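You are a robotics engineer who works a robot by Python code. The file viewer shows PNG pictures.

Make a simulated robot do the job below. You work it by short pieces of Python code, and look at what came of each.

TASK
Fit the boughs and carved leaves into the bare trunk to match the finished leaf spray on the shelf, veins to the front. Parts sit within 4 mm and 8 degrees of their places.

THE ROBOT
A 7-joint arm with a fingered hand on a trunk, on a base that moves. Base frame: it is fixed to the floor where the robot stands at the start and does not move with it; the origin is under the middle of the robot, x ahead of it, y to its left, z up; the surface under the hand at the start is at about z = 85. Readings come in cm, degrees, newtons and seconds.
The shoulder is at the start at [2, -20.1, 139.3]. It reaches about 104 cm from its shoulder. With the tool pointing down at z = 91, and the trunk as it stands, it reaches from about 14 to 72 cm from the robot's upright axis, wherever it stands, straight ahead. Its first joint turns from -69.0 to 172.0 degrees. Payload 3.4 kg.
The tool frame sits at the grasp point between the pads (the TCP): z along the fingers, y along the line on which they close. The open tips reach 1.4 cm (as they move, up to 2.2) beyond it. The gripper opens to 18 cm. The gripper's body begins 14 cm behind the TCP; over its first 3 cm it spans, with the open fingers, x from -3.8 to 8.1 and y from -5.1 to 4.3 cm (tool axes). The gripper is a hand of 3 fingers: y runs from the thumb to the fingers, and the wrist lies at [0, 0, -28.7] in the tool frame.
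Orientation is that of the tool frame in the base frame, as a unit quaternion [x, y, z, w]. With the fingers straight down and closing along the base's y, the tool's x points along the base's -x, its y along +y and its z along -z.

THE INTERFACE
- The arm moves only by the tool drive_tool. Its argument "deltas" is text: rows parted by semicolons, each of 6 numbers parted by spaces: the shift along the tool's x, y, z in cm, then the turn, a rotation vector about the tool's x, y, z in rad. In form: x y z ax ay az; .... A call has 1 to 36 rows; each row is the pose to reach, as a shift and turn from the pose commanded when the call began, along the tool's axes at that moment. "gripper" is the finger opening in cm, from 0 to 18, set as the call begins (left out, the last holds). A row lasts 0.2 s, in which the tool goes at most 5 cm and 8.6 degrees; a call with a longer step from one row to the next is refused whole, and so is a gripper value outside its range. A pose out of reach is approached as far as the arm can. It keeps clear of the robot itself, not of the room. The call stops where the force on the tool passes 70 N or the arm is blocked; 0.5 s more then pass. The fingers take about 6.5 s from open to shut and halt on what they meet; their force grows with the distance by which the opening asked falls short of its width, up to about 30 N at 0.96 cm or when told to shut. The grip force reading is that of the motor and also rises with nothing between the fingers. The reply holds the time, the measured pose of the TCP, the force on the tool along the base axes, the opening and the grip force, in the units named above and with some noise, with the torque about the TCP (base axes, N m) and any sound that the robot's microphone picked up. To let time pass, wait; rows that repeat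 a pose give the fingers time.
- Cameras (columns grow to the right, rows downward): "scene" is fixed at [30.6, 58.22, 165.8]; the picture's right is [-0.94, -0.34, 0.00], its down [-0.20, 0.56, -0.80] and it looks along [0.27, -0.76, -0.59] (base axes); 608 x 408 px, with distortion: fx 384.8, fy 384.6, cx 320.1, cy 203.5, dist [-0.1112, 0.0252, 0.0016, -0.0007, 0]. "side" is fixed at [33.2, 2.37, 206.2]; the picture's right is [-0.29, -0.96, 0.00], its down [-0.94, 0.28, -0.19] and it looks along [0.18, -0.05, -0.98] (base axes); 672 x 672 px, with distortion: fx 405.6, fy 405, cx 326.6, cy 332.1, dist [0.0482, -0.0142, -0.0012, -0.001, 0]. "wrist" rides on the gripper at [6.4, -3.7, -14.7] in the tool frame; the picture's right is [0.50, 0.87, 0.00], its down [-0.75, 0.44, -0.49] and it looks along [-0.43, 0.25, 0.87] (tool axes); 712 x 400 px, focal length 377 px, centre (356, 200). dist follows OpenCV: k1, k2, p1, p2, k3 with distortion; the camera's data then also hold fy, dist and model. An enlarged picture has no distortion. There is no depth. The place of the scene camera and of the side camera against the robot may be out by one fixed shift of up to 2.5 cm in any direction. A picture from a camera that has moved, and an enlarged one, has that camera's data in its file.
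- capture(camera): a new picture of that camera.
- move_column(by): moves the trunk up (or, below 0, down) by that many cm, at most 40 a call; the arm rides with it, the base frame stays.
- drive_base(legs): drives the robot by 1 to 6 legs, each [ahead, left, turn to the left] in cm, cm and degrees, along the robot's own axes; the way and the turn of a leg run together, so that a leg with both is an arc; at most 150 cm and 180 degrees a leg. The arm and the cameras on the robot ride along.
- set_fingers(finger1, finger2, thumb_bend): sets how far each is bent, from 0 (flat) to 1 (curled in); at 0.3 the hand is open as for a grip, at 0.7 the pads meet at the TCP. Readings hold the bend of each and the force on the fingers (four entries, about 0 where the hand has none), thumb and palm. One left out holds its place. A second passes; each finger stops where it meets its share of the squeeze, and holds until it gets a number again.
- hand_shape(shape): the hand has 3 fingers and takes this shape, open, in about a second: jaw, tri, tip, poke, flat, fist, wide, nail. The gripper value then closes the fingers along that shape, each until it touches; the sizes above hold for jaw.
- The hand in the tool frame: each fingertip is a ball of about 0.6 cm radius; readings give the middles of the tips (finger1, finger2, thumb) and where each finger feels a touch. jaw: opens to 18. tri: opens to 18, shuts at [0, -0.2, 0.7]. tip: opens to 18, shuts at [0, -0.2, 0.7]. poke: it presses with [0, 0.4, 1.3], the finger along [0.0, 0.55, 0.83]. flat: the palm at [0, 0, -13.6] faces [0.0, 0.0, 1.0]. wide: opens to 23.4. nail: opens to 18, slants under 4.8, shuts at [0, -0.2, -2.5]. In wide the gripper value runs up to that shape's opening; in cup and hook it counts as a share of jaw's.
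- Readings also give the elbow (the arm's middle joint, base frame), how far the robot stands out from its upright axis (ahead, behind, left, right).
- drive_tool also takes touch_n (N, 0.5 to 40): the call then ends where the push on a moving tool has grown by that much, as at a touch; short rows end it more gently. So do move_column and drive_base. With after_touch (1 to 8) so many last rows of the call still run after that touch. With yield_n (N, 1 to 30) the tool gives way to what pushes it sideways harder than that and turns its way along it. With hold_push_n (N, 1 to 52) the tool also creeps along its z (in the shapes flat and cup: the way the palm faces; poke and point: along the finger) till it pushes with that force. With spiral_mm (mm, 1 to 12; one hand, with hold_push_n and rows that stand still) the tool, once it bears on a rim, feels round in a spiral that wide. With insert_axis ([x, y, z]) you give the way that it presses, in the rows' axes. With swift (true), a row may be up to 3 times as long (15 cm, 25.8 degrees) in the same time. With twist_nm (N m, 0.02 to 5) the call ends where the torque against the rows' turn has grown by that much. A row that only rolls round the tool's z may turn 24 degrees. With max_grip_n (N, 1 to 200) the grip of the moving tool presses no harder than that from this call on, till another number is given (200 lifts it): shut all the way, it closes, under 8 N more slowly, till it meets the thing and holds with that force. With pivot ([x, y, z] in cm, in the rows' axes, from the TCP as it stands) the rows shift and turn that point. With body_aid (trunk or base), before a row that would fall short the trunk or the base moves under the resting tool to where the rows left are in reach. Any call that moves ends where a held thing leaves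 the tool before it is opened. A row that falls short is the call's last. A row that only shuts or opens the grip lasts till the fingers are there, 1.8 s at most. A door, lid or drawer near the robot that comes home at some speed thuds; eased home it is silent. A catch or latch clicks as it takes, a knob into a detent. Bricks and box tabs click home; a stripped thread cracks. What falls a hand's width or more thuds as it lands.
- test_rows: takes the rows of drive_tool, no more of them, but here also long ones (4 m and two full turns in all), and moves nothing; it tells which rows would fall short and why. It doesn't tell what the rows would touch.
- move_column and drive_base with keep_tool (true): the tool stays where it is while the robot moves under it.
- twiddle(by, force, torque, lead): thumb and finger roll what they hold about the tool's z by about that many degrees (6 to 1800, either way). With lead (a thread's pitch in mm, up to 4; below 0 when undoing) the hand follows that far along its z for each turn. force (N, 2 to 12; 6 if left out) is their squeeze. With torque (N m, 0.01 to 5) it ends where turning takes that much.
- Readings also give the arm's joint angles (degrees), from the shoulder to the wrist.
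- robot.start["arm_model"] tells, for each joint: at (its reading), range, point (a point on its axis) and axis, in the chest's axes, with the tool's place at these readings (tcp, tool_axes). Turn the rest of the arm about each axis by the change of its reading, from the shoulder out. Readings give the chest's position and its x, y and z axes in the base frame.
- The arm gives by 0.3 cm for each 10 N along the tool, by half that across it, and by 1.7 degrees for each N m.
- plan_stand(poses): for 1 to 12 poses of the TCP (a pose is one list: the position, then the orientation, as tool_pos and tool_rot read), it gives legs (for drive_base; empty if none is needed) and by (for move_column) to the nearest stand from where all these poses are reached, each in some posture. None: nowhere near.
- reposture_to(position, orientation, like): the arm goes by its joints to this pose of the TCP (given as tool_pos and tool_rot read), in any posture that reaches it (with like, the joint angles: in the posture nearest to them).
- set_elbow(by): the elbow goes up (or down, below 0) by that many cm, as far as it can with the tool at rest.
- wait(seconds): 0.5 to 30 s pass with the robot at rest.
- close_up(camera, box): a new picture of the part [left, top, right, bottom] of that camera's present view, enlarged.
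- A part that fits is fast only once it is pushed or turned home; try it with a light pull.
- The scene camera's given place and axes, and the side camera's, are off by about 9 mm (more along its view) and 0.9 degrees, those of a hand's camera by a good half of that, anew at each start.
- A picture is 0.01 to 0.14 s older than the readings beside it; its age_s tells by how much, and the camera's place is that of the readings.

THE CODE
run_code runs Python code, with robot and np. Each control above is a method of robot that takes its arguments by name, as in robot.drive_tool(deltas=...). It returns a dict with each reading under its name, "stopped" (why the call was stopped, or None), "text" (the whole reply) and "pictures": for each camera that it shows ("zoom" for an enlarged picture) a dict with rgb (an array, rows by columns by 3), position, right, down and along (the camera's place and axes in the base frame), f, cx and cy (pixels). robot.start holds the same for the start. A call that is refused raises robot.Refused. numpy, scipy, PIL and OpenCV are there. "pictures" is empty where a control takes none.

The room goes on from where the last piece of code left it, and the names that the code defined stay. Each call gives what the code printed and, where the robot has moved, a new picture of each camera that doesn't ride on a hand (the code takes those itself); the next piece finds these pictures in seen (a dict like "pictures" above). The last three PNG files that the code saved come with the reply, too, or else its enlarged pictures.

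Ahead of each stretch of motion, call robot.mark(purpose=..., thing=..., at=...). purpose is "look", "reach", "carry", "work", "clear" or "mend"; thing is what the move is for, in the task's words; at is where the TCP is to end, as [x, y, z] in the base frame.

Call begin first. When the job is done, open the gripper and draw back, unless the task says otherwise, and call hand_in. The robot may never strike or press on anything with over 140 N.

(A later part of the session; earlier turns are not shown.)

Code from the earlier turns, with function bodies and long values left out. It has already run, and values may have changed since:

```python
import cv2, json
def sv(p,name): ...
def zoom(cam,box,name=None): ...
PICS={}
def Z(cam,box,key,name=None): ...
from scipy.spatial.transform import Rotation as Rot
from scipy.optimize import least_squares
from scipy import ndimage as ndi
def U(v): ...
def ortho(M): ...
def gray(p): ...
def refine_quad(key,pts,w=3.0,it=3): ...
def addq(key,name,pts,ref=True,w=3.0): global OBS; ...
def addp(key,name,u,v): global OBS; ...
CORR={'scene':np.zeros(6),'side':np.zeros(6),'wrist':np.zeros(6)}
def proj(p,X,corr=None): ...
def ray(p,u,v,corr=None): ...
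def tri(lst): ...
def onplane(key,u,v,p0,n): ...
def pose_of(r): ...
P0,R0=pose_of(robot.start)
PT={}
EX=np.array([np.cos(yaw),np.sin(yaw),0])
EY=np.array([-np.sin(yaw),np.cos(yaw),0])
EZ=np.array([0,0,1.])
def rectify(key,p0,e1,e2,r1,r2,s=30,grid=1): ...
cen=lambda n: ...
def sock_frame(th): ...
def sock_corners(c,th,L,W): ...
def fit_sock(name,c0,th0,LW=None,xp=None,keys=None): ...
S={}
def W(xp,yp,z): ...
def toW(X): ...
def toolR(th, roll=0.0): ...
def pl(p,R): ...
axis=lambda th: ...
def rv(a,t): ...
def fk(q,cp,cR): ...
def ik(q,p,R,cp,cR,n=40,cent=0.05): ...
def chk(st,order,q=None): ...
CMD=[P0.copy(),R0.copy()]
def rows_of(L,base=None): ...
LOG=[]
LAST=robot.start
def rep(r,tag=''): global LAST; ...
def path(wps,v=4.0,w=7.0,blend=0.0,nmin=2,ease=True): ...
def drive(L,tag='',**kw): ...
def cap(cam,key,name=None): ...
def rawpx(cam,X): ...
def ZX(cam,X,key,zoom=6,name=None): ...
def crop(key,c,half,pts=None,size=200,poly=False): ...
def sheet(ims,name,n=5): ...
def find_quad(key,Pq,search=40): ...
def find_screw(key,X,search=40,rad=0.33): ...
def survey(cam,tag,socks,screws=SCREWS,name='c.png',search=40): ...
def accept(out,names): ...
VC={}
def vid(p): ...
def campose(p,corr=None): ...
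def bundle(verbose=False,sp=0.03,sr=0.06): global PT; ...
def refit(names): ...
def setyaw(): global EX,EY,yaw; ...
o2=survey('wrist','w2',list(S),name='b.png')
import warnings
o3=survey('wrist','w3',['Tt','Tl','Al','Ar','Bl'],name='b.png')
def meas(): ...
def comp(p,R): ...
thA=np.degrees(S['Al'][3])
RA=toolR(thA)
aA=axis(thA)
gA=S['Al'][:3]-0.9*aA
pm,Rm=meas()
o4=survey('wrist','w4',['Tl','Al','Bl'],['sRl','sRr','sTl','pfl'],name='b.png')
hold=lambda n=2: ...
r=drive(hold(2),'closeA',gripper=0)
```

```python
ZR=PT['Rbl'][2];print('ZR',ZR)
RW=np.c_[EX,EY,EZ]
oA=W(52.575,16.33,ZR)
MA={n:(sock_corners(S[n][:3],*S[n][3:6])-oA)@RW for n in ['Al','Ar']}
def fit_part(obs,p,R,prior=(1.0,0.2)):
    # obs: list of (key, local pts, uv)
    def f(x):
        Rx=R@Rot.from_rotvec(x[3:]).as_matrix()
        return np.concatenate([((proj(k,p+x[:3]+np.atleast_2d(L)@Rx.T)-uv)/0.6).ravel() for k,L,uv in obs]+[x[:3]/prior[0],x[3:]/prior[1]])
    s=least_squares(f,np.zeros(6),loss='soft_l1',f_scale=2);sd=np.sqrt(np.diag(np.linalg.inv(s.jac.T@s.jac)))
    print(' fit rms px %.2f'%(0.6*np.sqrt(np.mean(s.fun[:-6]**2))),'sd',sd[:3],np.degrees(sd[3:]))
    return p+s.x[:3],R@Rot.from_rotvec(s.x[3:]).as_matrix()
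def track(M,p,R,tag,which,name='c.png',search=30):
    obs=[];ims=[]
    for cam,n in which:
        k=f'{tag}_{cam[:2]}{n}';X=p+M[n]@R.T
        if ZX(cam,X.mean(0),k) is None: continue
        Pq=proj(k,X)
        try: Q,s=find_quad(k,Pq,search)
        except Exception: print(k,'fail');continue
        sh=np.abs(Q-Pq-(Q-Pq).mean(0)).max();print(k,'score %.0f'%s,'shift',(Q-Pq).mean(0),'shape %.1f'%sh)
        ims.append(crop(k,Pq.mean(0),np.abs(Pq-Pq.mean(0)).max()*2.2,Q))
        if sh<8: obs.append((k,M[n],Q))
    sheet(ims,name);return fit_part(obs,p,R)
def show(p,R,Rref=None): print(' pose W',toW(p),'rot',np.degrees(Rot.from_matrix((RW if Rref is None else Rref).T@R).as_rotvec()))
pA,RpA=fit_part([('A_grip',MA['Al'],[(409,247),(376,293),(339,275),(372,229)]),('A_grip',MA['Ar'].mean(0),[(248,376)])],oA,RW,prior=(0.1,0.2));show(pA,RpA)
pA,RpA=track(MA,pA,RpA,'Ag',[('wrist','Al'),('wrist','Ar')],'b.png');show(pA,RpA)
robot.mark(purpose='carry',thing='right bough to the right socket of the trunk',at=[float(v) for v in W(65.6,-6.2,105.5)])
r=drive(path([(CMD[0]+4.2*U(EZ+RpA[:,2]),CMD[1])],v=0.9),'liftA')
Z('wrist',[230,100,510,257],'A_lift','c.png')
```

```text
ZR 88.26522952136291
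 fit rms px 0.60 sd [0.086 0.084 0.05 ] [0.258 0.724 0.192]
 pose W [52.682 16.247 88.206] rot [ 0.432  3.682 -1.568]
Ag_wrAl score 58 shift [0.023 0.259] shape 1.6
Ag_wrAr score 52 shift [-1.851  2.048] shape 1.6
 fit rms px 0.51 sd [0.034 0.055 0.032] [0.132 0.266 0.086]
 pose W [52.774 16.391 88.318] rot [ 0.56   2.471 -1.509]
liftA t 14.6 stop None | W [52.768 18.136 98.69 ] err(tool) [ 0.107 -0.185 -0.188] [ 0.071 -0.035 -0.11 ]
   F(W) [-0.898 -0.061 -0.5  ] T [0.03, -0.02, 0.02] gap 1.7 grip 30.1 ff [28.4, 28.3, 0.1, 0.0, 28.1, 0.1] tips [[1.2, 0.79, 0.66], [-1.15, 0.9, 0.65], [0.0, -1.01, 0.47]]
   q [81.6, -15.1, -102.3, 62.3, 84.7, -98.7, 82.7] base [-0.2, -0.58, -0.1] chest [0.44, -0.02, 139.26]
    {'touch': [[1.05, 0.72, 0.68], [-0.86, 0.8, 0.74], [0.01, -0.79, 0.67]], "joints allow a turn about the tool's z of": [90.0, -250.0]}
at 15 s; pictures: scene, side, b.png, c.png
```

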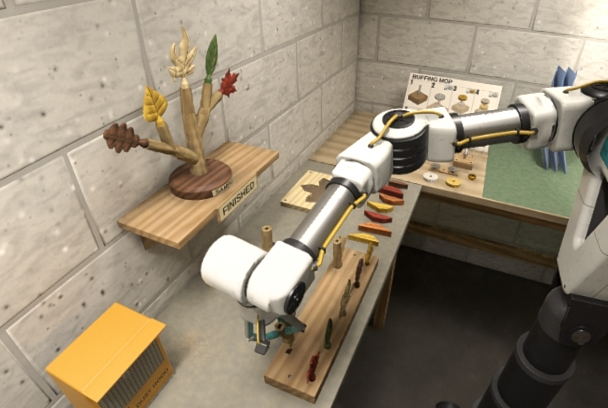

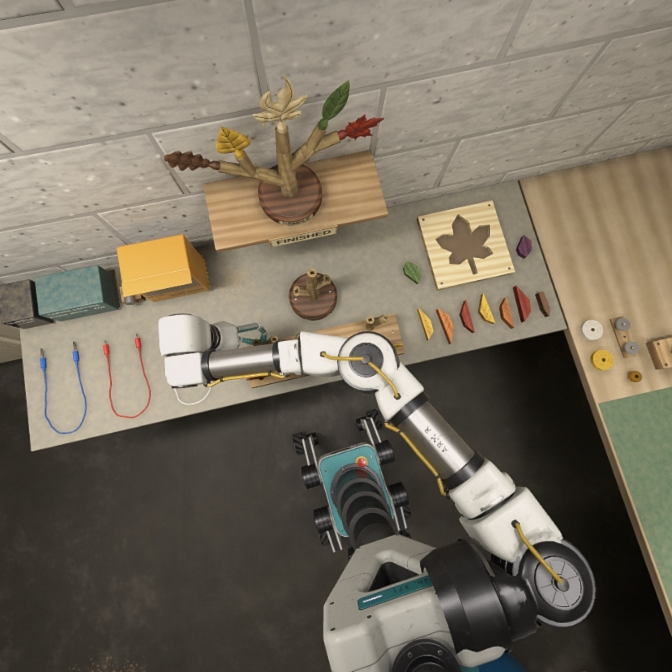

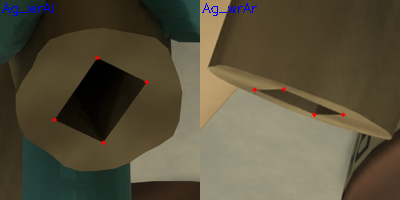

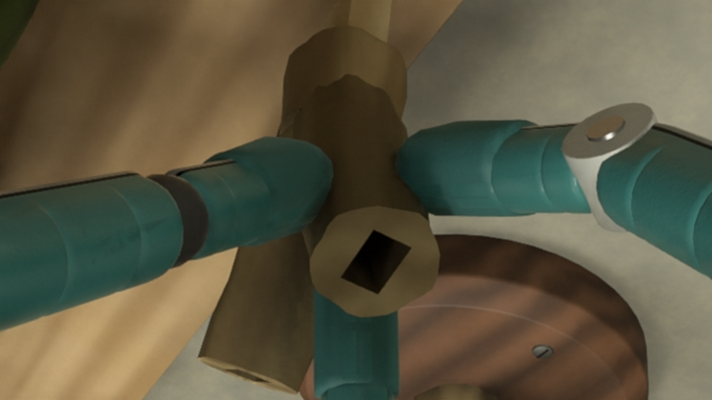

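```python
pA=pA+(LOG[-1][2]-LOG[-2][2])
pA,RpA=track(MA,pA,RpA,'Al',[('wrist','Al'),('wrist','Ar')],'c.png');show(pA,RpA)
ZX('wrist',pA-1.0*RpA[:,2],'A_ten_w',6,'a.png')
ZX('scene',pA-1.5*RpA[:,2],'A_ten_s',8,'b.png')
o5=survey('wrist','w5',['Tl','Bl'],['sRl','sRr','sTl','pfl'],name='c.png')
```

```text
Al_wrAl score 74 shift [-18.291  -7.462] shape 1.7
Al_wrAr score 46 shift [-20.001  -9.164] shape 1.8
 fit rms px 0.54 sd [0.033 0.055 0.032] [0.132 0.266 0.087]
 pose W [52.479 16.269 92.658] rot [ 0.734  4.617 -1.996]
w5_Tl score 109 shift [2.842 0.625] shape 0.2
w5_Bl score 94 shift [1.828 0.432] shape 0.3
w5_sRr score 0.12 shift [ 0.924 -0.188]
w5_sTl score 0.10 shift [2.376 0.046]
w5_pfl score 0.07 shift [ 0.902 -0.662]
at 15 s; pictures: a.png, b.png, c.png
```

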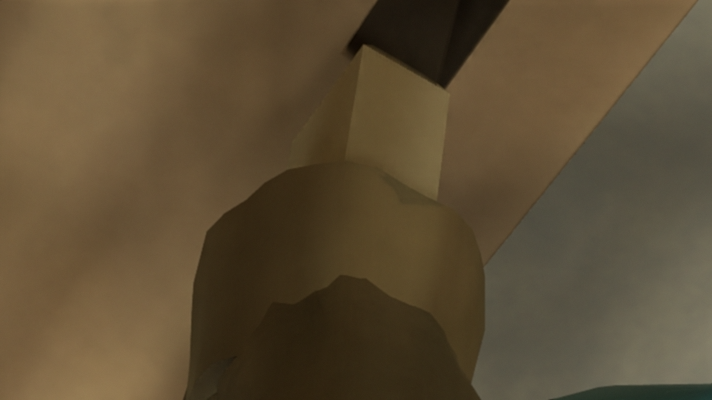

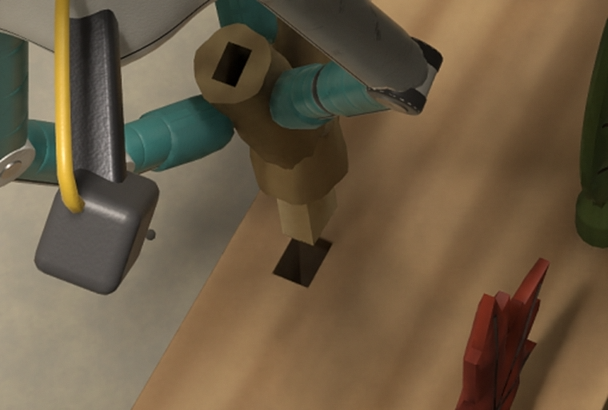

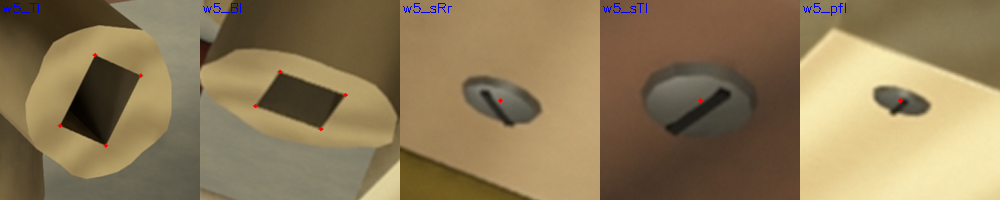

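```python
def fixview(out,names,sp=0.05,sr=0.06):
    ks=[out[n][0] for n in names];v=vid(PICS[ks[0]])
    def f(x):
        C=dict(CORR);C[v]=x
        return np.concatenate([((proj(out[n][0],sock_corners(S[n][:3],*S[n][3:6]) if n in S else PT[n],C)-out[n][1])/0.8).ravel() for n in names]+[x[:3]/sp,x[3:]/np.radians(sr)])
    s=least_squares(f,np.zeros(6),loss='soft_l1',f_scale=2);VC[v]=s.x;print('view fix',s.x[:3],np.degrees(s.x[3:]),'rms',np.sqrt(np.mean(s.fun**2)).round(2))
fixview(o5,list(o5))
hq=refine_quad('A_ten_s',[(273,274),(298,231),(333,243),(307,287)])
H=np.array([toW(onplane('A_ten_s',*q,[0,0,ZR+.03],EZ)) for q in [(273,274),(333,243),(307,287)]]);print(H, (H[0]+H[1])/2)
def quadobs(k,L,p,R,search=30):
    Pq=proj(k,p+L@R.T);Q,s=find_quad(k,Pq,search);print(k,'score %.0f'%s,(Q-Pq).mean(0),np.abs(Q-Pq-(Q-Pq).mean(0)).max().round(1));return (k,L,Q)
obs=[quadobs('Al_wrAl',MA['Al'],pA,RpA),quadobs('Al_wrAr',MA['Ar'],pA,RpA),quadobs('A_ten_s',MA['Al'],pA,RpA)]
ten=[('A_ten_w',(-1,1),(362,45)),('A_ten_w',(1,1),(449,91)),('A_ten_s',(-1,1),(314,245)),('A_ten_s',(1,1),(282,234)),('A_ten_s',(-1,-1),(337,204))]
def f(x):
    R=RpA@Rot.from_rotvec(x[3:6]).as_matrix();p=pA+x[:3]
    r=[((proj(k,p+L@R.T)-uv)/0.6).ravel() for k,L,uv in obs]
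    r+=[(proj(k,p+R@[s[0]*x[6]/2,x[9]+s[1]*x[7]/2,-x[8]])[0]-uv)/1.0 for k,s,uv in ten]
    return np.concatenate(r)
s=least_squares(f,np.r_[np.zeros(6),.9,1.3,2.5,0]);print(s.x,np.sqrt(np.diag(np.linalg.inv(s.jac.T@s.jac))));print(s.fun)
pA2,RpA2=pA+s.x[:3],RpA@Rot.from_rotvec(s.x[3:6]).as_matrix();show(pA2,RpA2)
```

```text
view fix [-0.036 -0.019  0.022] [-0.029  0.004  0.003] rms 0.28
[[53.115 17.094 88.295]
 [51.986 15.504 88.295]
 [52.029 17.069 88.295]] [52.551 16.299 88.295]
Al_wrAl score 75 [-5.308 -1.632] 0.3
Al_wrAr score 51 [-4.13 -1.44] 1.7
A_ten_s score 58 [2.263 0.205] 0.2
[-0.03  -0.038 -0.021 -0.001 -0.    -0.     1.001  1.455  2.329 -0.019] [0.02  0.027 0.016 0.001 0.003 0.001 0.014 0.032 0.081 0.057]
[-0.699  0.282 -0.502 -0.414  0.191 -0.175 -0.32  -0.434  2.673  0.665 -1.268 -0.448  0.446  0.115 -1.482 -0.269 -1.088 -0.733 -1.158 -0.526 -1.186 -0.491
 -0.925 -0.085  0.733 -1.536 -0.832  1.314 -1.157 -0.046  0.242 -0.964  0.696  0.427]
 pose W [52.451 16.229 92.637] rot [ 0.682  4.611 -1.996]
at 15 s; pictures: none, as the robot has not moved
```

```python
def edge_pts(key,a,b,t=(0.15,0.85),w=5,n=12):
    im=ndi.gaussian_filter(np.asarray(PICS[key]['rgb']).astype(float),(0.8,0.8,0));a=np.array(a,float);b=np.array(b,float)
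    d=U(b-a);nn=np.array([d[1],-d[0]]);s=np.arange(-w,w+.01,0.1);E=[];Ln=np.linalg.norm(b-a)*(t[1]-t[0])/n
    for tt in np.linspace(*t,n):
        q=a+(b-a)*tt;xy=q+s[:,None,None]*nn+np.linspace(-Ln,Ln,7)[None,:,None]*d
        v=np.stack([ndi.map_coordinates(im[...,c],[xy[...,1],xy[...,0]],order=3,prefilter=False,mode='nearest').mean(1) for c in range(3)],1)
        dv=np.linalg.norm(np.gradient(v,axis=0),axis=1);k=dv.argmax();wv=np.clip(dv-0.6*dv[k],0,None)*(abs(s-s[k])<2.5)
        E.append(q+nn*(wv@s/wv.sum()))
    return np.array(E)
def linedist(ab,E): d=U(ab[1]-ab[0]);return (E-ab[0])@np.array([d[1],-d[0]])
def enh(key,c,half,pts=None,size=600,lines=()):
    s=size/(2*half);M=np.array([[s,0,size/2-s*c[0]],[0,s,size/2-s*c[1]]])
    im=cv2.warpAffine(np.asarray(PICS[key]['rgb']).astype(np.float32),M,(size,size),flags=cv2.INTER_CUBIC,borderMode=cv2.BORDER_REPLICATE)
    lo,hi=np.percentile(im,[1,99.5],axis=(0,1));im=np.ascontiguousarray(np.clip((im-lo)/(hi-lo)*255,0,255).astype(np.uint8))
    f=lambda q:tuple(int(round(16*v)) for v in M@[*q,1])
    for a,b,col in lines: cv2.line(im,f(a),f(b),col,1,cv2.LINE_AA,4)
    if pts is not None:
        for q in np.atleast_2d(pts): cv2.circle(im,f(q),24,(255,0,0),-1,cv2.LINE_AA,4)
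    return im
def tpt(s,D): return np.array([s[0]*D[0]/2,s[1]*D[1]/2,-D[2]*s[2]])
def ten_fit(qobs,edges,p,R,D,Dsd=(1,1,1),prior=(1,0.2),ws=(6,3),name=None,half=110):
    D0=np.array(D,float);p0,R0_=p,R;x=np.r_[np.zeros(6),D0]
    for w in ws:
        EE=[edge_pts(k,*proj(k,p+np.array([tpt(a,D),tpt(b,D)])@R.T),t,w) for k,a,b,t in edges]
        def f(x):
            Rx=R0_@Rot.from_rotvec(x[3:6]).as_matrix();px=p0+x[:3]
            r=[((proj(k,px+L@Rx.T)-uv)/0.6).ravel() for k,L,uv in qobs]
            r+=[linedist(proj(k,px+np.array([tpt(a,x[6:]),tpt(b,x[6:])])@Rx.T),E)/1.2 for (k,a,b,t),E in zip(edges,EE)]
            return np.concatenate(r+[(x[6:]-D0)/Dsd,x[:3]/prior[0],x[3:6]/prior[1]])
        s=least_squares(f,x,loss='soft_l1');x=s.x;p=p0+x[:3];R=R0_@Rot.from_rotvec(x[3:6]).as_matrix();D=x[6:]
    sd=np.sqrt(np.diag(np.linalg.inv(s.jac.T@s.jac)));print('D',D,'sd',sd[:3],np.degrees(sd[3:6]),sd[6:])
    for (k,a,b,t),E in zip(edges,EE):
        e=linedist(proj(k,p+np.array([tpt(a,D),tpt(b,D)])@R.T),E);print('  ',k,a,b,'%.2f %.2f'%(np.median(e),e.std()))
    for k,L,uv in qobs: print('  ',k,(proj(k,p+L@R.T)-uv).ravel().round(1))
    if name:
        ims=[]
        for key in dict.fromkeys(e[0] for e in edges):
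            ims.append(enh(key,proj(key,p-0.7*D[2]*R[:,2])[0],half if PICS[key]['cam']=='wrist' else half/2,np.vstack([E for e,E in zip(edges,EE) if e[0]==key]),500,[(*proj(key,p+np.array([tpt(a,D),tpt(b,D)])@R.T),(0,0,255)) for k,a,b,t in edges if k==key]))
        sheet(ims,name)
    return p,R,D
sh=np.array([0,-0.03,0.03]);MA={n:MA[n]-sh for n in MA};oA=oA+RW@sh;obs=[(k,L-sh,Q) for k,L,Q in obs]
FL,BL,FR,BR=(-1,1,1),(1,1,1),(-1,-1,1),(1,-1,1);up=lambda s:(s[0],s[1],0)
eA=[('A_ten_w',FL,BL,(.1,.9)),('A_ten_w',FL,FR,(.15,.7)),('A_ten_w',FL,up(FL),(.1,.7)),('A_ten_w',BL,up(BL),(.1,.6)),
('A_ten_s',FL,BL,(.1,.9)),('A_ten_s',FL,FR,(.2,.9)),('A_ten_s',FL,up(FL),(.1,.6)),('A_ten_s',BL,up(BL),(.1,.5))]
pA,RpA,DA=ten_fit(obs,eA,pA2+RpA2@sh,RpA2,[1,1.42,2.35],name='a.png');show(pA,RpA)
```

```text
D [1.013 1.383 2.439] sd [0.009 0.029 0.017] [0.083 0.093 0.069] [0.005 0.07  0.037]
   A_ten_w (-1, 1, 1) (1, 1, 1) -0.12 0.23
   A_ten_w (-1, 1, 1) (-1, -1, 1) 0.14 0.18
   A_ten_w (-1, 1, 1) (-1, 1, 0) -0.08 0.17
   A_ten_w (1, 1, 1) (1, 1, 0) 0.09 0.17
   A_ten_s (-1, 1, 1) (1, 1, 1) 0.31 0.45
   A_ten_s (-1, 1, 1) (-1, -1, 1) 0.08 0.77
   A_ten_s (-1, 1, 1) (-1, 1, 0) -0.13 0.07
   A_ten_s (1, 1, 1) (1, 1, 0) -0.09 0.04
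   Al_wrAl [-0.3  0.4 -0.3 -0.1  0.1 -0.3 -0.1 -0.4]
   Al_wrAr [ 1.7  0.5 -0.4 -0.1  0.6  0.  -0.7 -0.3]
   A_ten_s [-0.7 -0.5 -0.7 -0.3 -0.7 -0.3 -0.6 -0. ]
 pose W [52.479 16.198 92.665] rot [ 0.684  4.401 -1.981]
at 15 s; pictures: a.png
```

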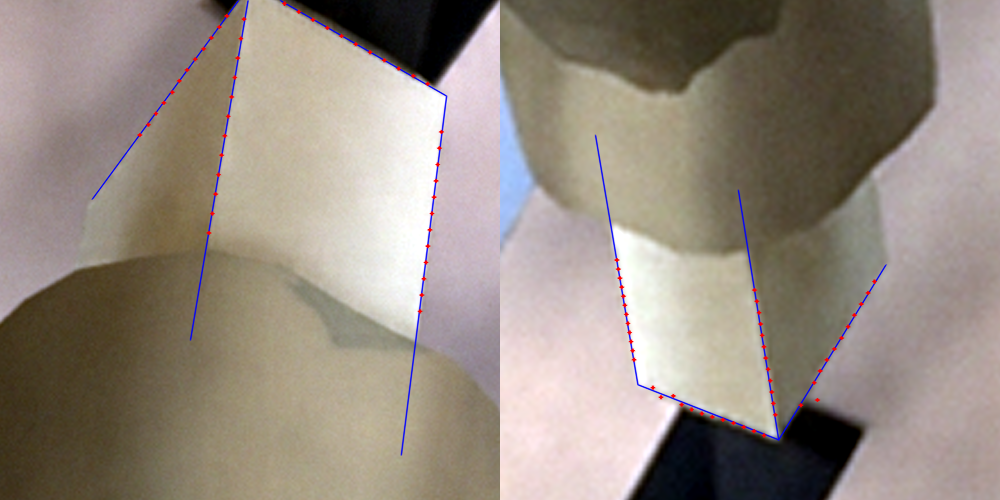

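```python
eA2=eA[:5]+eA[6:]+[('A_ten_w',FR,up(FR),(.05,.2)),('A_ten_s',FR,up(FR),(.05,.3))]
pA,RpA,DA=ten_fit(obs,eA2,pA,RpA,[1,1.4,2.4],Dsd=(.01,.01,.02));show(pA,RpA)
# camera <-> tool (mean over readings)
_w=robot.start['pictures']['wrist'];RCT=R0.T@ortho(np.array([_w['right'],_w['down'],_w['along']]).T)
L_=[(P0,R0,PICS['w0_all'])]+[(LOG[i][2],LOG[i][3],PICS[k]) for i,k in [(0,'w1'),(1,'w2'),(2,'w3'),(3,'w4'),(4,'A_grip'),(5,'A_lift')]]
pc=np.array([R.T@(np.array(p['position'])-P) for P,R,p in L_]);rc=Rot.from_matrix([R.T@ortho(np.array([p['right'],p['down'],p['along']]).T) for P,R,p in L_])
print(pc,np.degrees((rc.mean().inv()*rc).as_rotvec()));PCT=pc.mean(0);RCT=rc.mean().as_matrix()
def tool_from(key):
    p=PICS[key];campose(p);c=VC.get(p['vid'],np.zeros(6));Rc=p['R0']@Rot.from_rotvec(c[3:]).as_matrix();oc=np.array(p['position'])+p['R0']@c[:3]
    R=Rc@RCT.T;return oc-R@PCT,R
def inhand(key,p,R): pt,Rt=tool_from(key);return Rt.T@(p-pt),Rt.T@R
def tool_for(G,p,R): Rt=R@G[1].T;return p-Rt@G[0],Rt
def sockR(th): return np.array(sock_frame(th)).T
GA=inhand('A_ten_w',pA,RpA);print(GA)
# clearance model
def seg(a,b,r,n=None):
    a=np.array(a,float);b=np.array(b,float);n=n or int(np.linalg.norm(b-a)/0.5)+2
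    return np.c_[np.linspace(a,b,n),np.full(n,r)]
def handpts(gap):
    rt=gap/2+0.6;d=rt-2.5;o=[]
    for a in (30,150,270):
        u=np.array([np.cos(np.radians(a)),np.sin(np.radians(a)),0]);J=[3.5*u-13.5*EZ,(6.25+0.3*d)*u-7*EZ,(4.9+0.7*d)*u-2*EZ,rt*u+0.7*EZ]
        o+=[seg(J[0],J[1],0.95),seg(J[1],J[2],0.85),seg(J[2],J[3],0.7)]
    c=np.array([.866,-.5,0]);o+=[seg(-17*EZ,-31*EZ,5.0),seg(-29*EZ,-30*EZ,7.5),seg(8.2*c-17*EZ,8.0*c-16.5*EZ,1.9)]
    return np.vstack(o)
def xf(P,p,R): return np.c_[p+P[:,:3]@R.T,P[:,3]]
lc=lambda n:MA[n].mean(0)
PA=np.vstack([seg([0,0,-2],[0,0,0],.7),seg([0,0,0.8],[0,0,2],1.25),seg([0,0,1.4],lc('Al')*0.93,1.1),seg([0,0,1.4],lc('Ar')*0.93,1.1)])
oB=W(52.57,-13.15,ZR+.03);MB={n:(sock_corners(S[n][:3],*S[n][3:6])-oB)@RW for n in ['Bl','Br']}
PB=np.vstack([seg([0,0,-2],[0,0,0],.7),seg([0,0,0.8],[0,0,2],1.25),seg([0,0,1.4],MB['Bl'].mean(0)*.95,1.1),seg([0,0,3],MB['Br'].mean(0)*.95,1.1)])
def leafpts(base,th,poly):
    m=np.zeros((800,1060),np.uint8);cv2.fillPoly(m,[np.array(poly,np.int32)],1);y,x=np.nonzero(m[::8,::8]);x=np.r_[x*8,np.array(poly)[:,0]];y=np.r_[y*8,np.array(poly)[:,1]]
    l=-(x-base[0])/24;h=-(y-base[1])/24;t=np.radians(th)
    return np.vstack([np.c_[0*l,l*np.cos(t)-h*np.sin(t),l*np.sin(t)+h*np.cos(t),0*l+.45],seg([0,0,-1.6],[0,0,1.2],.7)])
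PL={'cream':leafpts((503,290),-3,[(545,18),(578,95),(572,140),(628,127),(615,160),(570,198),(595,210),(575,240),(440,245),(408,175),(455,165),(440,120),(483,78),(500,140),(510,95),(540,70)]),
'green':leafpts((675,318),-25,[(783,100),(788,170),(765,245),(705,290),(675,270),(680,190),(720,135)]),
'red':leafpts((755,406),-73,[(955,350),(900,400),(914,450),(835,457),(785,400),(790,327),(864,297),(875,335)]),
'yellow':leafpts((305,400),10,[(275,203),(350,275),(370,320),(350,355),(250,368),(218,330),(235,270)]),
'brown':leafpts((200,445),54,[(0,320),(70,295),(120,312),(150,345),(172,400),(150,435),(80,437),(40,420),(5,380)])}
LEAFY={'red':20.45,'green':11.9,'cream':1.85,'brown':-8.2,'yellow':-17.25}
OB={'A':None,'B':xf(PB,oB,RW)}
for n in PL: OB[n]=xf(PL[n],W(45.08,LEAFY[n],ZR),RW)
tb=W(65.6,0.85,88);ax_=lambda n:sock_frame(S[n][3])[2]
OB['trunk']=np.vstack([seg(tb,S['Tt'][:3]-1.1*EZ,1.45),seg(S['Tl'][:3]-ax_('Tl'),S['Tl'][:3]-5*ax_('Tl'),1.35),seg(S['Tr'][:3]-ax_('Tr'),S['Tr'][:3]-5*ax_('Tr'),1.35)])
BOXES={'shelf':([72.4,-19.5,114.3],[90,21,116.8]),'sign':([71.7,-7.8,112],[73,8.5,116.8]),'table':([39,-70,0],[90,90,85.4]),'rack':([42.9,-21.3,80],[54.8,23.9,ZR]),'model':([78.5,-19,116],[84,23,152]),'mbase':([74,-7,116],[88,8,120]),'yellowbox':([66,23,80],[90,47,106])}
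from scipy.spatial.distance import cdist
def clear(L,gap,held=None,G=None,skip=()):
    Hh=handpts(gap);res={}
    for i,(p,R) in enumerate(L):
        for nm,P in [('hand',xf(Hh,p,R))]+([('part',xf(held,p+R@G[0],R@G[1]))] if held is not None else []):
            for n,O in OB.items():
                if O is None or n in skip: continue
                d=(cdist(P[:,:3],O[:,:3])-P[:,3:]-O[:,3]).min();res[nm,n]=min(res.get((nm,n),(99,0)),(round(float(d),1),i))
            Q=P[:,:3]@np.c_[EX,EY,EZ]
            for n,(lo,hi) in BOXES.items():
                d=(np.linalg.norm(Q-np.clip(Q,lo,hi),axis=1)-P[:,3]).min();res[nm,n]=min(res.get((nm,n),(99,0)),(round(float(d),1),i))
    print(len(L),'rows; clear:',{k:v for k,v in res.items() if v[0]<4})
RT=sockR(S['Tr'][3]);aT=RT[:,2];cT=S['Tr'][:3]
h1=tool_for(GA,cT+5.0*aT,RT);h0=tool_for(GA,cT+3.3*aT,RT);print(toW(h0[0]))
L=path([(W(54.5,14,106),toolR(14)),(W(58,-8,110.5),toolR(-14)),comp(*h1),comp(*h0)],v=2.5,blend=1.5)
clear(L,1.7,PA,GA);print(robot.test_rows(deltas=rows_of(L))['text'])
Z('side',[105,225,225,345],'sd_box','a.png');Z('scene',[30,290,205,408],'sc_box','b.png')
```

```text
D [1.011 1.408 2.413] sd [0.005 0.015 0.01 ] [0.049 0.034 0.059] [0.005 0.009 0.017]
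   A_ten_w (-1, 1, 1) (1, 1, 1) -0.03 0.22
   A_ten_w (-1, 1, 1) (-1, -1, 1) 0.16 0.20
   A_ten_w (-1, 1, 1) (-1, 1, 0) -0.06 0.14
   A_ten_w (1, 1, 1) (1, 1, 0) 0.21 0.15
   A_ten_s (-1, 1, 1) (1, 1, 1) 0.31 0.40
   A_ten_s (-1, 1, 1) (-1, 1, 0) -0.28 0.06
   A_ten_s (1, 1, 1) (1, 1, 0) -0.18 0.03
   A_ten_w (-1, -1, 1) (-1, -1, 0) -0.14 0.81
   A_ten_s (-1, -1, 1) (-1, -1, 0) -0.24 0.12
   Al_wrAl [-0.3  0.3 -0.3 -0.1  0.1 -0.2 -0.1 -0.3]
   Al_wrAr [ 1.8  0.5 -0.4 -0.2  0.6 -0.  -0.7 -0.3]
   A_ten_s [-0.7 -0.4 -0.7 -0.3 -0.7 -0.2 -0.6 -0. ]
 pose W [52.472 16.203 92.667] rot [ 0.699  4.453 -1.978]
[[  6.419  -3.72  -14.697]
 [  6.391  -3.742 -14.634]
 [  6.368  -3.788 -14.717]
 [  6.358  -3.673 -14.849]
 [  6.26   -3.691 -14.729]
 [  6.357  -3.5   -14.678]
 [  6.279  -3.65  -14.72 ]] [[-0.08  -0.036 -0.012]
 [ 0.071 -0.083 -0.123]
 [ 0.018  0.173  0.052]
 [ 0.028  0.117  0.063]
 [-0.076 -0.032 -0.062]
 [-0.123 -0.078  0.06 ]
 [ 0.161 -0.06   0.023]]
(array([ 0.463, -0.223,  6.272]), array([[-0.001,  0.926, -0.377],
       [ 0.997,  0.031,  0.072],
       [ 0.079, -0.376, -0.923]]))
[ 65.341  -8.756 107.764]
19 rows; clear: {('hand', 'shelf'): (3.5, 17), ('hand', 'sign'): (2.8, 17), ('part', 'trunk'): (0.3, 18), ('part', 'rack'): (2.3, 0)}
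every row is in reach
fingertips at the last pose, as now bent (base frame): [[65.6, -11.8, 107.7], [65.4, -14.0, 106.7], [63.7, -12.8, 107.3]]
at 15 s; pictures: scene, side, a.png, b.png
```

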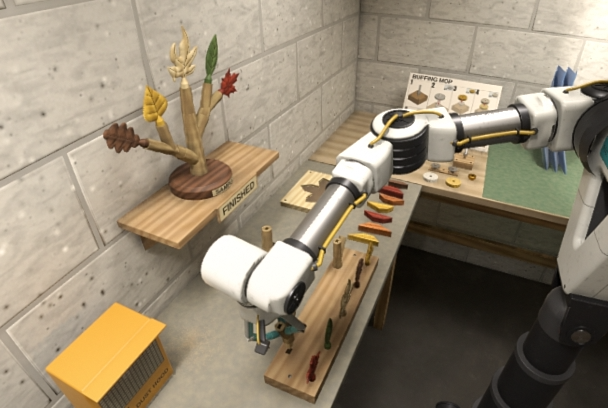

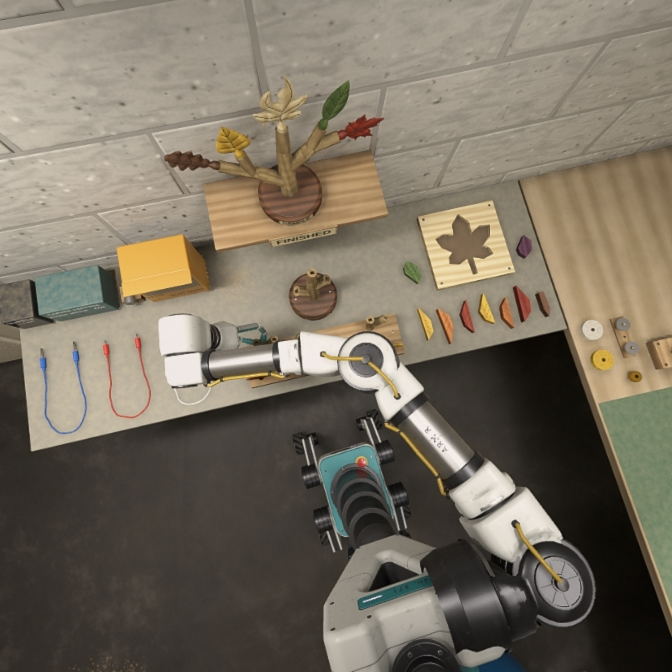

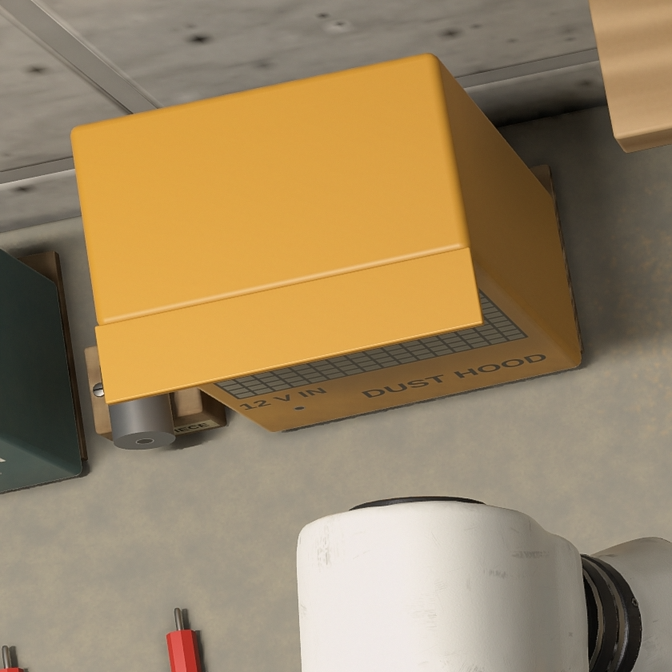

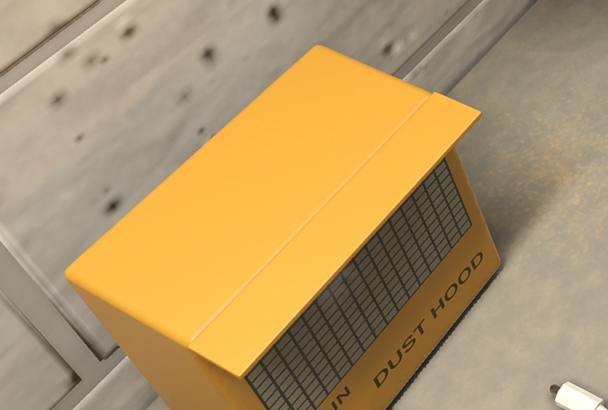

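```python
for a,b in [((482,323),(481,112)),((106,403),(237,377)),((434,54),(319,45)),((71,129),(65,273))]:
    X,e=tri([('sd_box',*a),('sc_box',*b)]);print('hood',toW(X),e)
robot.mark(purpose='carry',thing='right bough to the right socket of the trunk',at=[float(v) for v in h0[0]])
r=drive(L,'carryA')
cap('wrist','w6','a.png')
o6=survey('wrist','w6',['Tt','Tl','Tr'],['sTl','sTr','sRl'],name='b.png')
ZX('wrist',cT+0.8*aT,'A_h_w',6,'c.png')
```

```text
hood [ 70.638  30.387 104.677] [0.002, 0.002]
hood [ 70.731  47.41  104.601] [0.023, 0.023]
hood [ 83.941  30.463 104.43 ] [0.032, 0.032]
hood [ 83.965  47.22  104.456] [0.049, 0.049]
carryA t 19.2 stop None | W [ 65.312  -8.67  107.81 ] err(tool) [ 0.307 -0.207 -0.079] [-0.107  0.085 -0.255]
   F(W) [ 0.431  1.031 -0.9  ] T [0.01, 0.02, -0.04] gap 1.69 grip 30.3 ff [30.1, 30.2, 0.0, 0.1, 25.6, 0.1] tips [[1.2, 0.79, 0.66], [-1.15, 0.9, 0.65], [-0.07, -0.95, 0.65]]
   q [79.3, 45.4, -80.7, 96.7, 92.9, -70.2, 53.5] base [-0.2, -0.58, -0.1] chest [0.39, -0.55, 139.12]
    {'touch': [[0.92, 0.68, 0.66], [-0.8, 0.74, 0.69], [0.05, -0.66, 0.68]], "joints allow a turn about the tool's z of": [120.0, -220.0]}
w6_Tr score 27 shift [-14.608 -16.76 ] shape 7.4
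w6_sTl score 0.01 shift [26.814 30.237]
w6_sTr score 0.09 shift [ 7.948 -0.045]
at 19 s; pictures: scene, side, a.png, b.png, c.png
```

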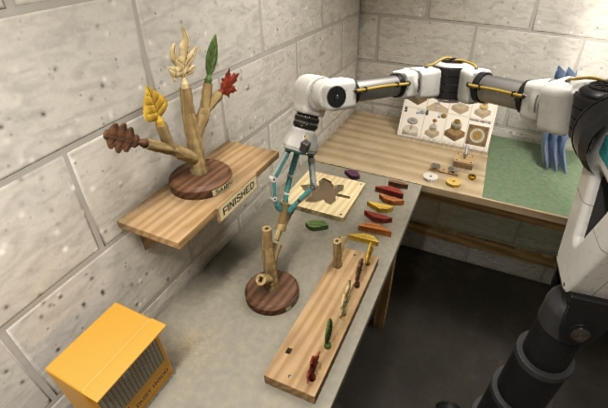

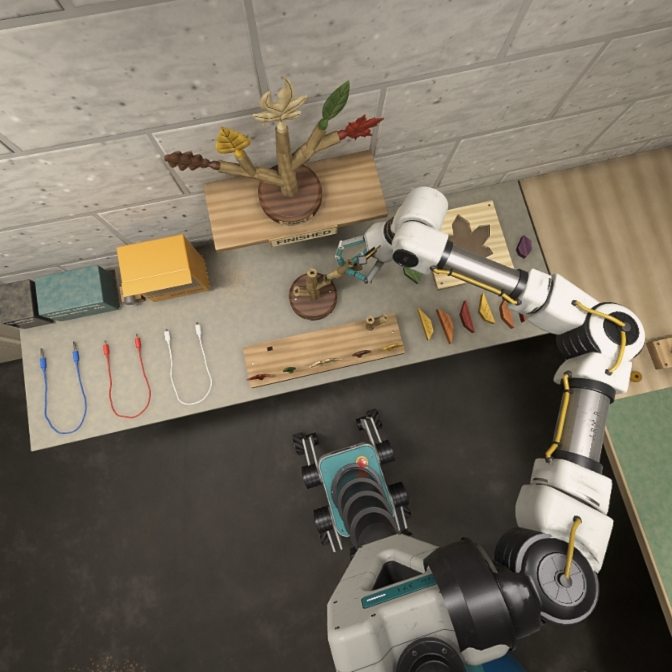

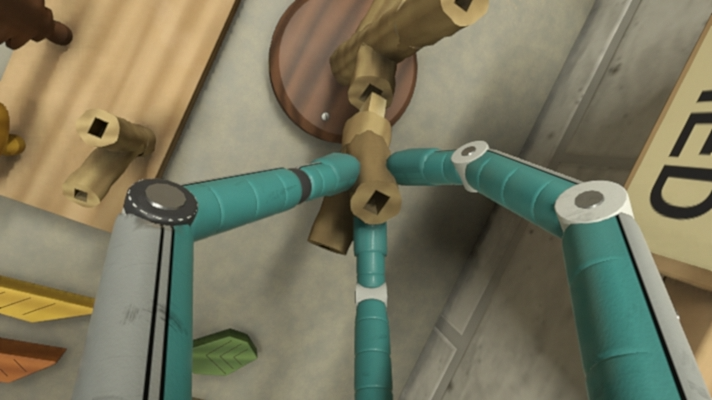

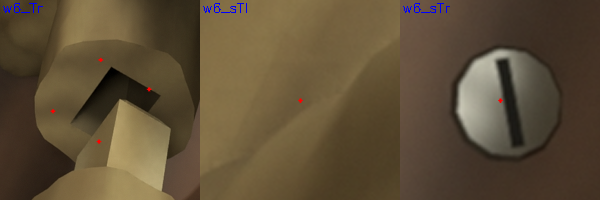

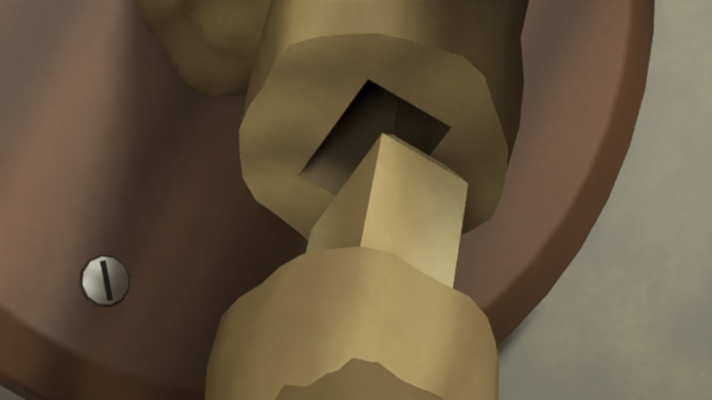

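```python
BOXES['yellowbox']=([70.6,30.3,80],[85,47.5,104.7])
o6=survey('wrist','w6',['Bl','Br'],['sTr','sRr'],name='b.png')
def fixview2(out,names,skey=None,C4=None,sedges=(),guess=None,sp=0.05,sr=0.06):
    v=vid(PICS[skey or out[names[0]][0]]);EE=[]
    if skey:
        Pq=proj(skey,C4)
        if guess is not None: Pq=Pq+(np.array(guess[1])-Pq[guess[0]])
        EE=[edge_pts(skey,Pq[i],Pq[j],t,4) for i,j,t in sedges]
    def f(x):
        C=dict(CORR);C[v]=x
        r=[((proj(out[n][0],sock_corners(S[n][:3],*S[n][3:6]) if n in S else PT[n],C)-out[n][1])/1.5).ravel() for n in names]
        r+=[linedist(proj(skey,C4[[i,j]],C),E)/0.8 for (i,j,t),E in zip(sedges,EE)]
        return np.concatenate(r+[x[:3]/sp,x[3:]/np.radians(sr)])
    s=least_squares(f,np.zeros(6),loss='soft_l1',f_scale=2);VC[v]=s.x;print('view fix',s.x[:3],np.degrees(s.x[3:]),'rms',np.sqrt(np.mean(s.fun**2)).round(2))
    for (i,j,t),E in zip(sedges,EE): e=linedist(proj(skey,C4[[i,j]]),E);print('   sock edge',i,j,'%.2f %.2f'%(np.median(e),e.std()))
    for n in names: print('   ',n,(proj(out[n][0],sock_corners(S[n][:3],*S[n][3:6]) if n in S else PT[n])-out[n][1]).mean(0))
CT=sock_corners(cT,*S['Tr'][3:6]);print(proj('A_h_w',CT))
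fixview2(o6,['Bl','Br','sTr'],'A_h_w',CT,[(3,0,(.1,.9)),(3,2,(.1,.7)),(0,1,(.05,.2)),(2,1,(.1,.3))],(3,(368,79)))
pt,Rt=tool_from('A_h_w');pA,RpA=pt+Rt@GA[0],Rt@GA[1]
pA,RpA=fit_part([('A_h_w',[tpt(FL,DA),tpt(BL,DA)],[(382,133),(468,183)]),('w6',lc('Al'),[(377,202)])],pA,RpA,prior=(.2,.05))
ZX('wrist',pA+RpA@lc('Al'),'Ah_l');ZX('wrist',pA+RpA@lc('Ar'),'Ah_r');ZX('side',pA,'A_h_d',8,'b.png');ZX('scene',pA,'A_h_s',8,'c.png')
obs=[quadobs('Ah_l',MA['Al'],pA,RpA),quadobs('Ah_r',MA['Ar'],pA,RpA)]
ew=lambda k:[(k,FL,BL,(.1,.9)),(k,FL,FR,(.15,.7)),(k,FL,up(FL),(.1,.6)),(k,BL,up(BL),(.1,.5))]
pA,RpA,_=ten_fit(obs,ew('A_h_w'),pA,RpA,DA,Dsd=(.002,)*3,name='a.png')
def relsock(p,R,D,c,Rs): print(' tip in socket frame',Rs.T@(p-D[2]*R[:,2]-c),'base',Rs.T@(p-c),'rot',np.degrees(Rot.from_matrix(Rs.T@R).as_rotvec()))
relsock(pA,RpA,DA,cT,RT)
```

```text
w6_Bl score 163 shift [ 9.532 -1.333] shape 0.5
w6_Br score 72 shift [10.6   -0.297] shape 0.4
w6_sTr score 0.09 shift [ 7.986 -0.081]
w6_sRr score 0.01 shift [ 19.73  -30.501]
[[440.494 129.319]
 [368.988 221.096]
 [288.922 176.205]
 [357.96   81.166]]
view fix [-0.056  0.017  0.035] [ 0.014 -0.113  0.018] rms 0.51
   sock edge 3 0 0.41 0.09
   sock edge 3 2 -0.28 0.04
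   sock edge 0 1 0.27 0.04
   sock edge 2 1 -0.41 0.20
    Bl [0.362 0.471]
    Br [-0.812 -0.266]
    sTr [-0.223 -0.802]
 fit rms px 0.03 sd [0.041 0.022 0.131] [0.302 0.217 0.495]
Ah_l score 67 [-2.681  4.024] 0.7
Ah_r score 37 [-13.747  -2.671] 27.8
D [1.01  1.408 2.413] sd [0.007 0.004 0.018] [0.042 0.038 0.105] [0.002 0.002 0.002]
   A_h_w (-1, 1, 1) (1, 1, 1) 1.01 1.21
   A_h_w (-1, 1, 1) (-1, -1, 1) 0.81 0.16
   A_h_w (-1, 1, 1) (-1, 1, 0) -0.61 0.14
   A_h_w (1, 1, 1) (1, 1, 0) -0.18 0.10
   Ah_l [ 0.3  0.3 -0.5  0.   0.1 -0.3 -0.1 -0.1]
   Ah_r [ -0.7   0.6  14.5  -0.4  36.4   9.5 -16.2  -6.6]
 tip in socket frame [0.185 0.172 0.939] base [0.118 0.172 3.35 ] rot [ 0.009 -1.597  0.276]
at 19 s; pictures: b.png, c.png, a.png
```

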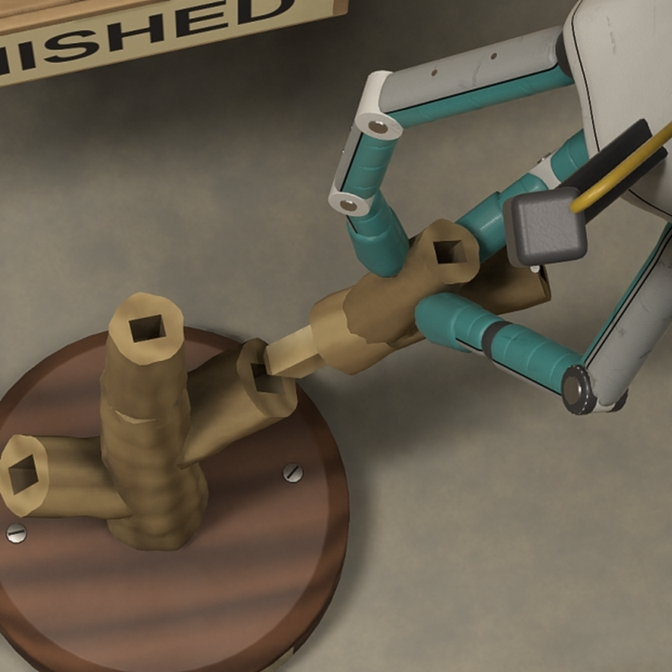

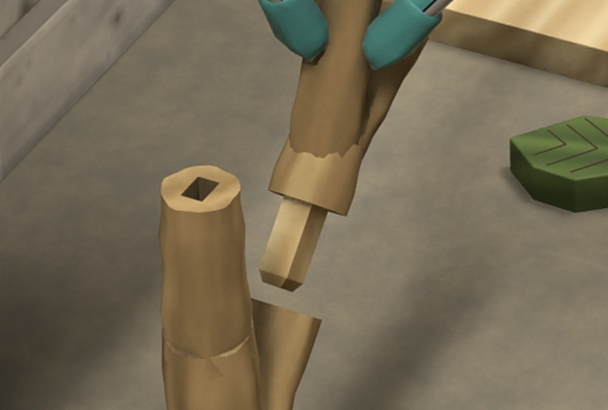

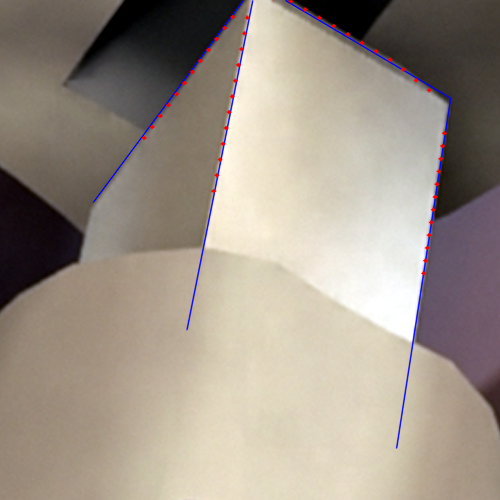

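```python
obs=[quadobs('Ah_l',MA['Al'],pA,RpA),quadobs('A_h_d',MA['Al'],pA,RpA)]
E=ew('A_h_w')[1:]+[('A_h_s',c,up(c),(.1,.8)) for c in (FL,BL,FR)]+[('A_h_s',FL,BL,(.15,.85))]+[('A_h_d',c,up(c),(.2,.7)) for c in (FL,BL)]
pA,RpA,_=ten_fit(obs,E,pA,RpA,DA,Dsd=(.002,)*3,name='a.png',half=130)
relsock(pA,RpA,DA,cT,RT)
GA2=inhand('A_h_w',pA,RpA);print(GA2[0]-GA[0],np.degrees(Rot.from_matrix(GA[1].T@GA2[1]).as_rotvec()))
```

```text
Ah_l score 67 [0.045 0.018] 0.5
A_h_d score 48 [-0.593 -0.647] 0.3
D [1.012 1.408 2.412] sd [0.005 0.007 0.014] [0.064 0.051 0.184] [0.002 0.002 0.002]
   A_h_w (-1, 1, 1) (-1, -1, 1) 0.02 0.09
   A_h_w (-1, 1, 1) (-1, 1, 0) -0.17 0.08
   A_h_w (1, 1, 1) (1, 1, 0) 0.23 0.07
   A_h_s (-1, 1, 1) (-1, 1, 0) -0.20 0.08
   A_h_s (1, 1, 1) (1, 1, 0) -0.09 0.11
   A_h_s (-1, -1, 1) (-1, -1, 0) -0.14 0.06
   A_h_s (-1, 1, 1) (1, 1, 1) -0.13 0.11
   A_h_d (-1, 1, 1) (-1, 1, 0) 0.03 0.09
   A_h_d (1, 1, 1) (1, 1, 0) 0.10 0.09
   Ah_l [ 0.3  0.1 -0.   0.   0.5  0.  -0.2 -0.1]
   A_h_d [0.6 0.6 0.2 0.6 0.6 0.3 0.5 0.9]
 tip in socket frame [0.197 0.14  0.932] base [0.13  0.144 3.343] rot [-0.12  -1.573  0.455]
[-0.015  0.111 -0.032] [-0.227 -1.406  0.222]
at 19 s; pictures: a.png
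```

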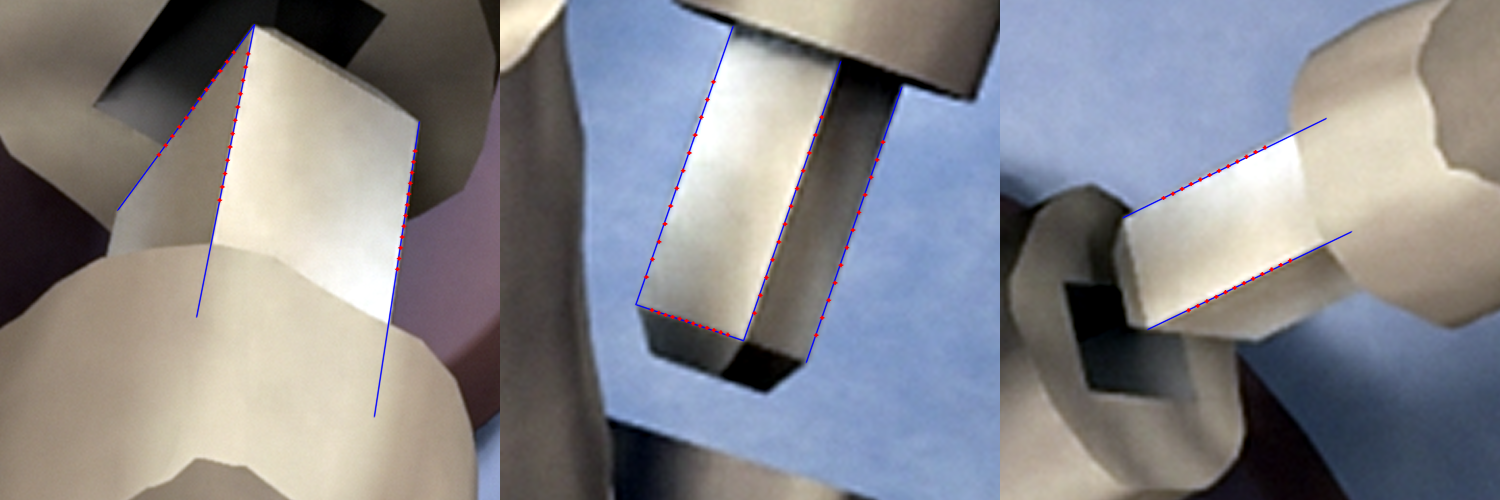

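```python
def cmd_for(pn,Rn,pt_,Rt_):
    # commanded tool pose that takes the part from (pn,Rn) to (pt_,Rt_)
    dR=Rt_@Rn.T;pm,_=meas();return CMD[0]+(pt_+dR@(pm-pn)-pm),ortho(dR@CMD[1])
def sforce(r,Rs): print('   F(socket)',Rs.T@np.array(r.get('mean force',r['contact_force'])),'T',Rs.T@np.array(r['ft_torque']))
c1=cmd_for(pA,RpA,cT+3.1*aT,RT)
L=path([c1],nmin=2,ease=False)+[(c1[0]-d*aT,c1[1]) for d in np.arange(0.2,1.61,0.2)]
robot.mark(purpose='carry',thing='right bough into the right socket of the trunk',at=[float(v) for v in tool_for(GA2,cT,RT)[0]])
r=drive(L,'insA1',touch_n=10);sforce(r,RT);print(r['text'][:300])
pm,Rm=meas();pA,RpA=pm+Rm@GA2[0],Rm@GA2[1];relsock(pA,RpA,DA,cT,RT)
ZX('wrist',cT+0.8*aT,'A_i_w',6,'a.png');ZX('side',pA,'A_i_d',8,'b.png');ZX('scene',pA,'A_i_s',8,'c.png')
```

```text
insA1 t 22.3 stop None | W [ 65.319  -7.286 106.35 ] err(tool) [ 0.428 -0.255  0.07 ] [-0.19   0.132  0.075]
   F(W) [ 0.133 -0.492  0.2  ] T [0.01, 0.01, 0.01] gap 1.6 grip 30.2 ff [30.0, 30.2, 0.0, 0.0, 24.3, 0.0] tips [[1.2, 0.79, 0.66], [-1.15, 0.9, 0.65], [-0.05, -1.07, 0.56]]
   q [78.3, 43.1, -80.9, 94.3, 93.2, -70.2, 52.8] base [-0.2, -0.58, -0.1] chest [0.39, -0.54, 139.12]
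    {'touch': [[0.88, 0.74, 0.67], [-0.89, 0.69, 0.71], [0.04, -0.81, 0.69]], "joints allow a turn about the tool's z of": [120.0, -220.0]}
   F(socket) [ 0.133 -0.196  0.494] T [ 0.009  0.015 -0.001]
t: 22.3
tool_pos: [64.68, -11.67, 106.35]
tool_rot: [0.717, 0.664, 0.173, -0.124]
contact_force: [0.1, -0.5, 0.2]
ft_torque: [0.01, 0.01, 0.01]
finger_gap: 1.6
grip_force: 30.2
shape: jaw
bend: [0.67, 0.67, 0.67]
finger forces: [30.0, 30.2, 0.0, 0.0, 24.3, 0.0]
fingertips: [[1.2, 0.79, 0.66], [-1.15
 tip in socket frame [-0.05   0.028 -1.125] base [-0.057  0.025  1.287] rot [ 0.063 -0.162 -0.201]
at 22 s; pictures: scene, side, a.png, b.png, c.png
```

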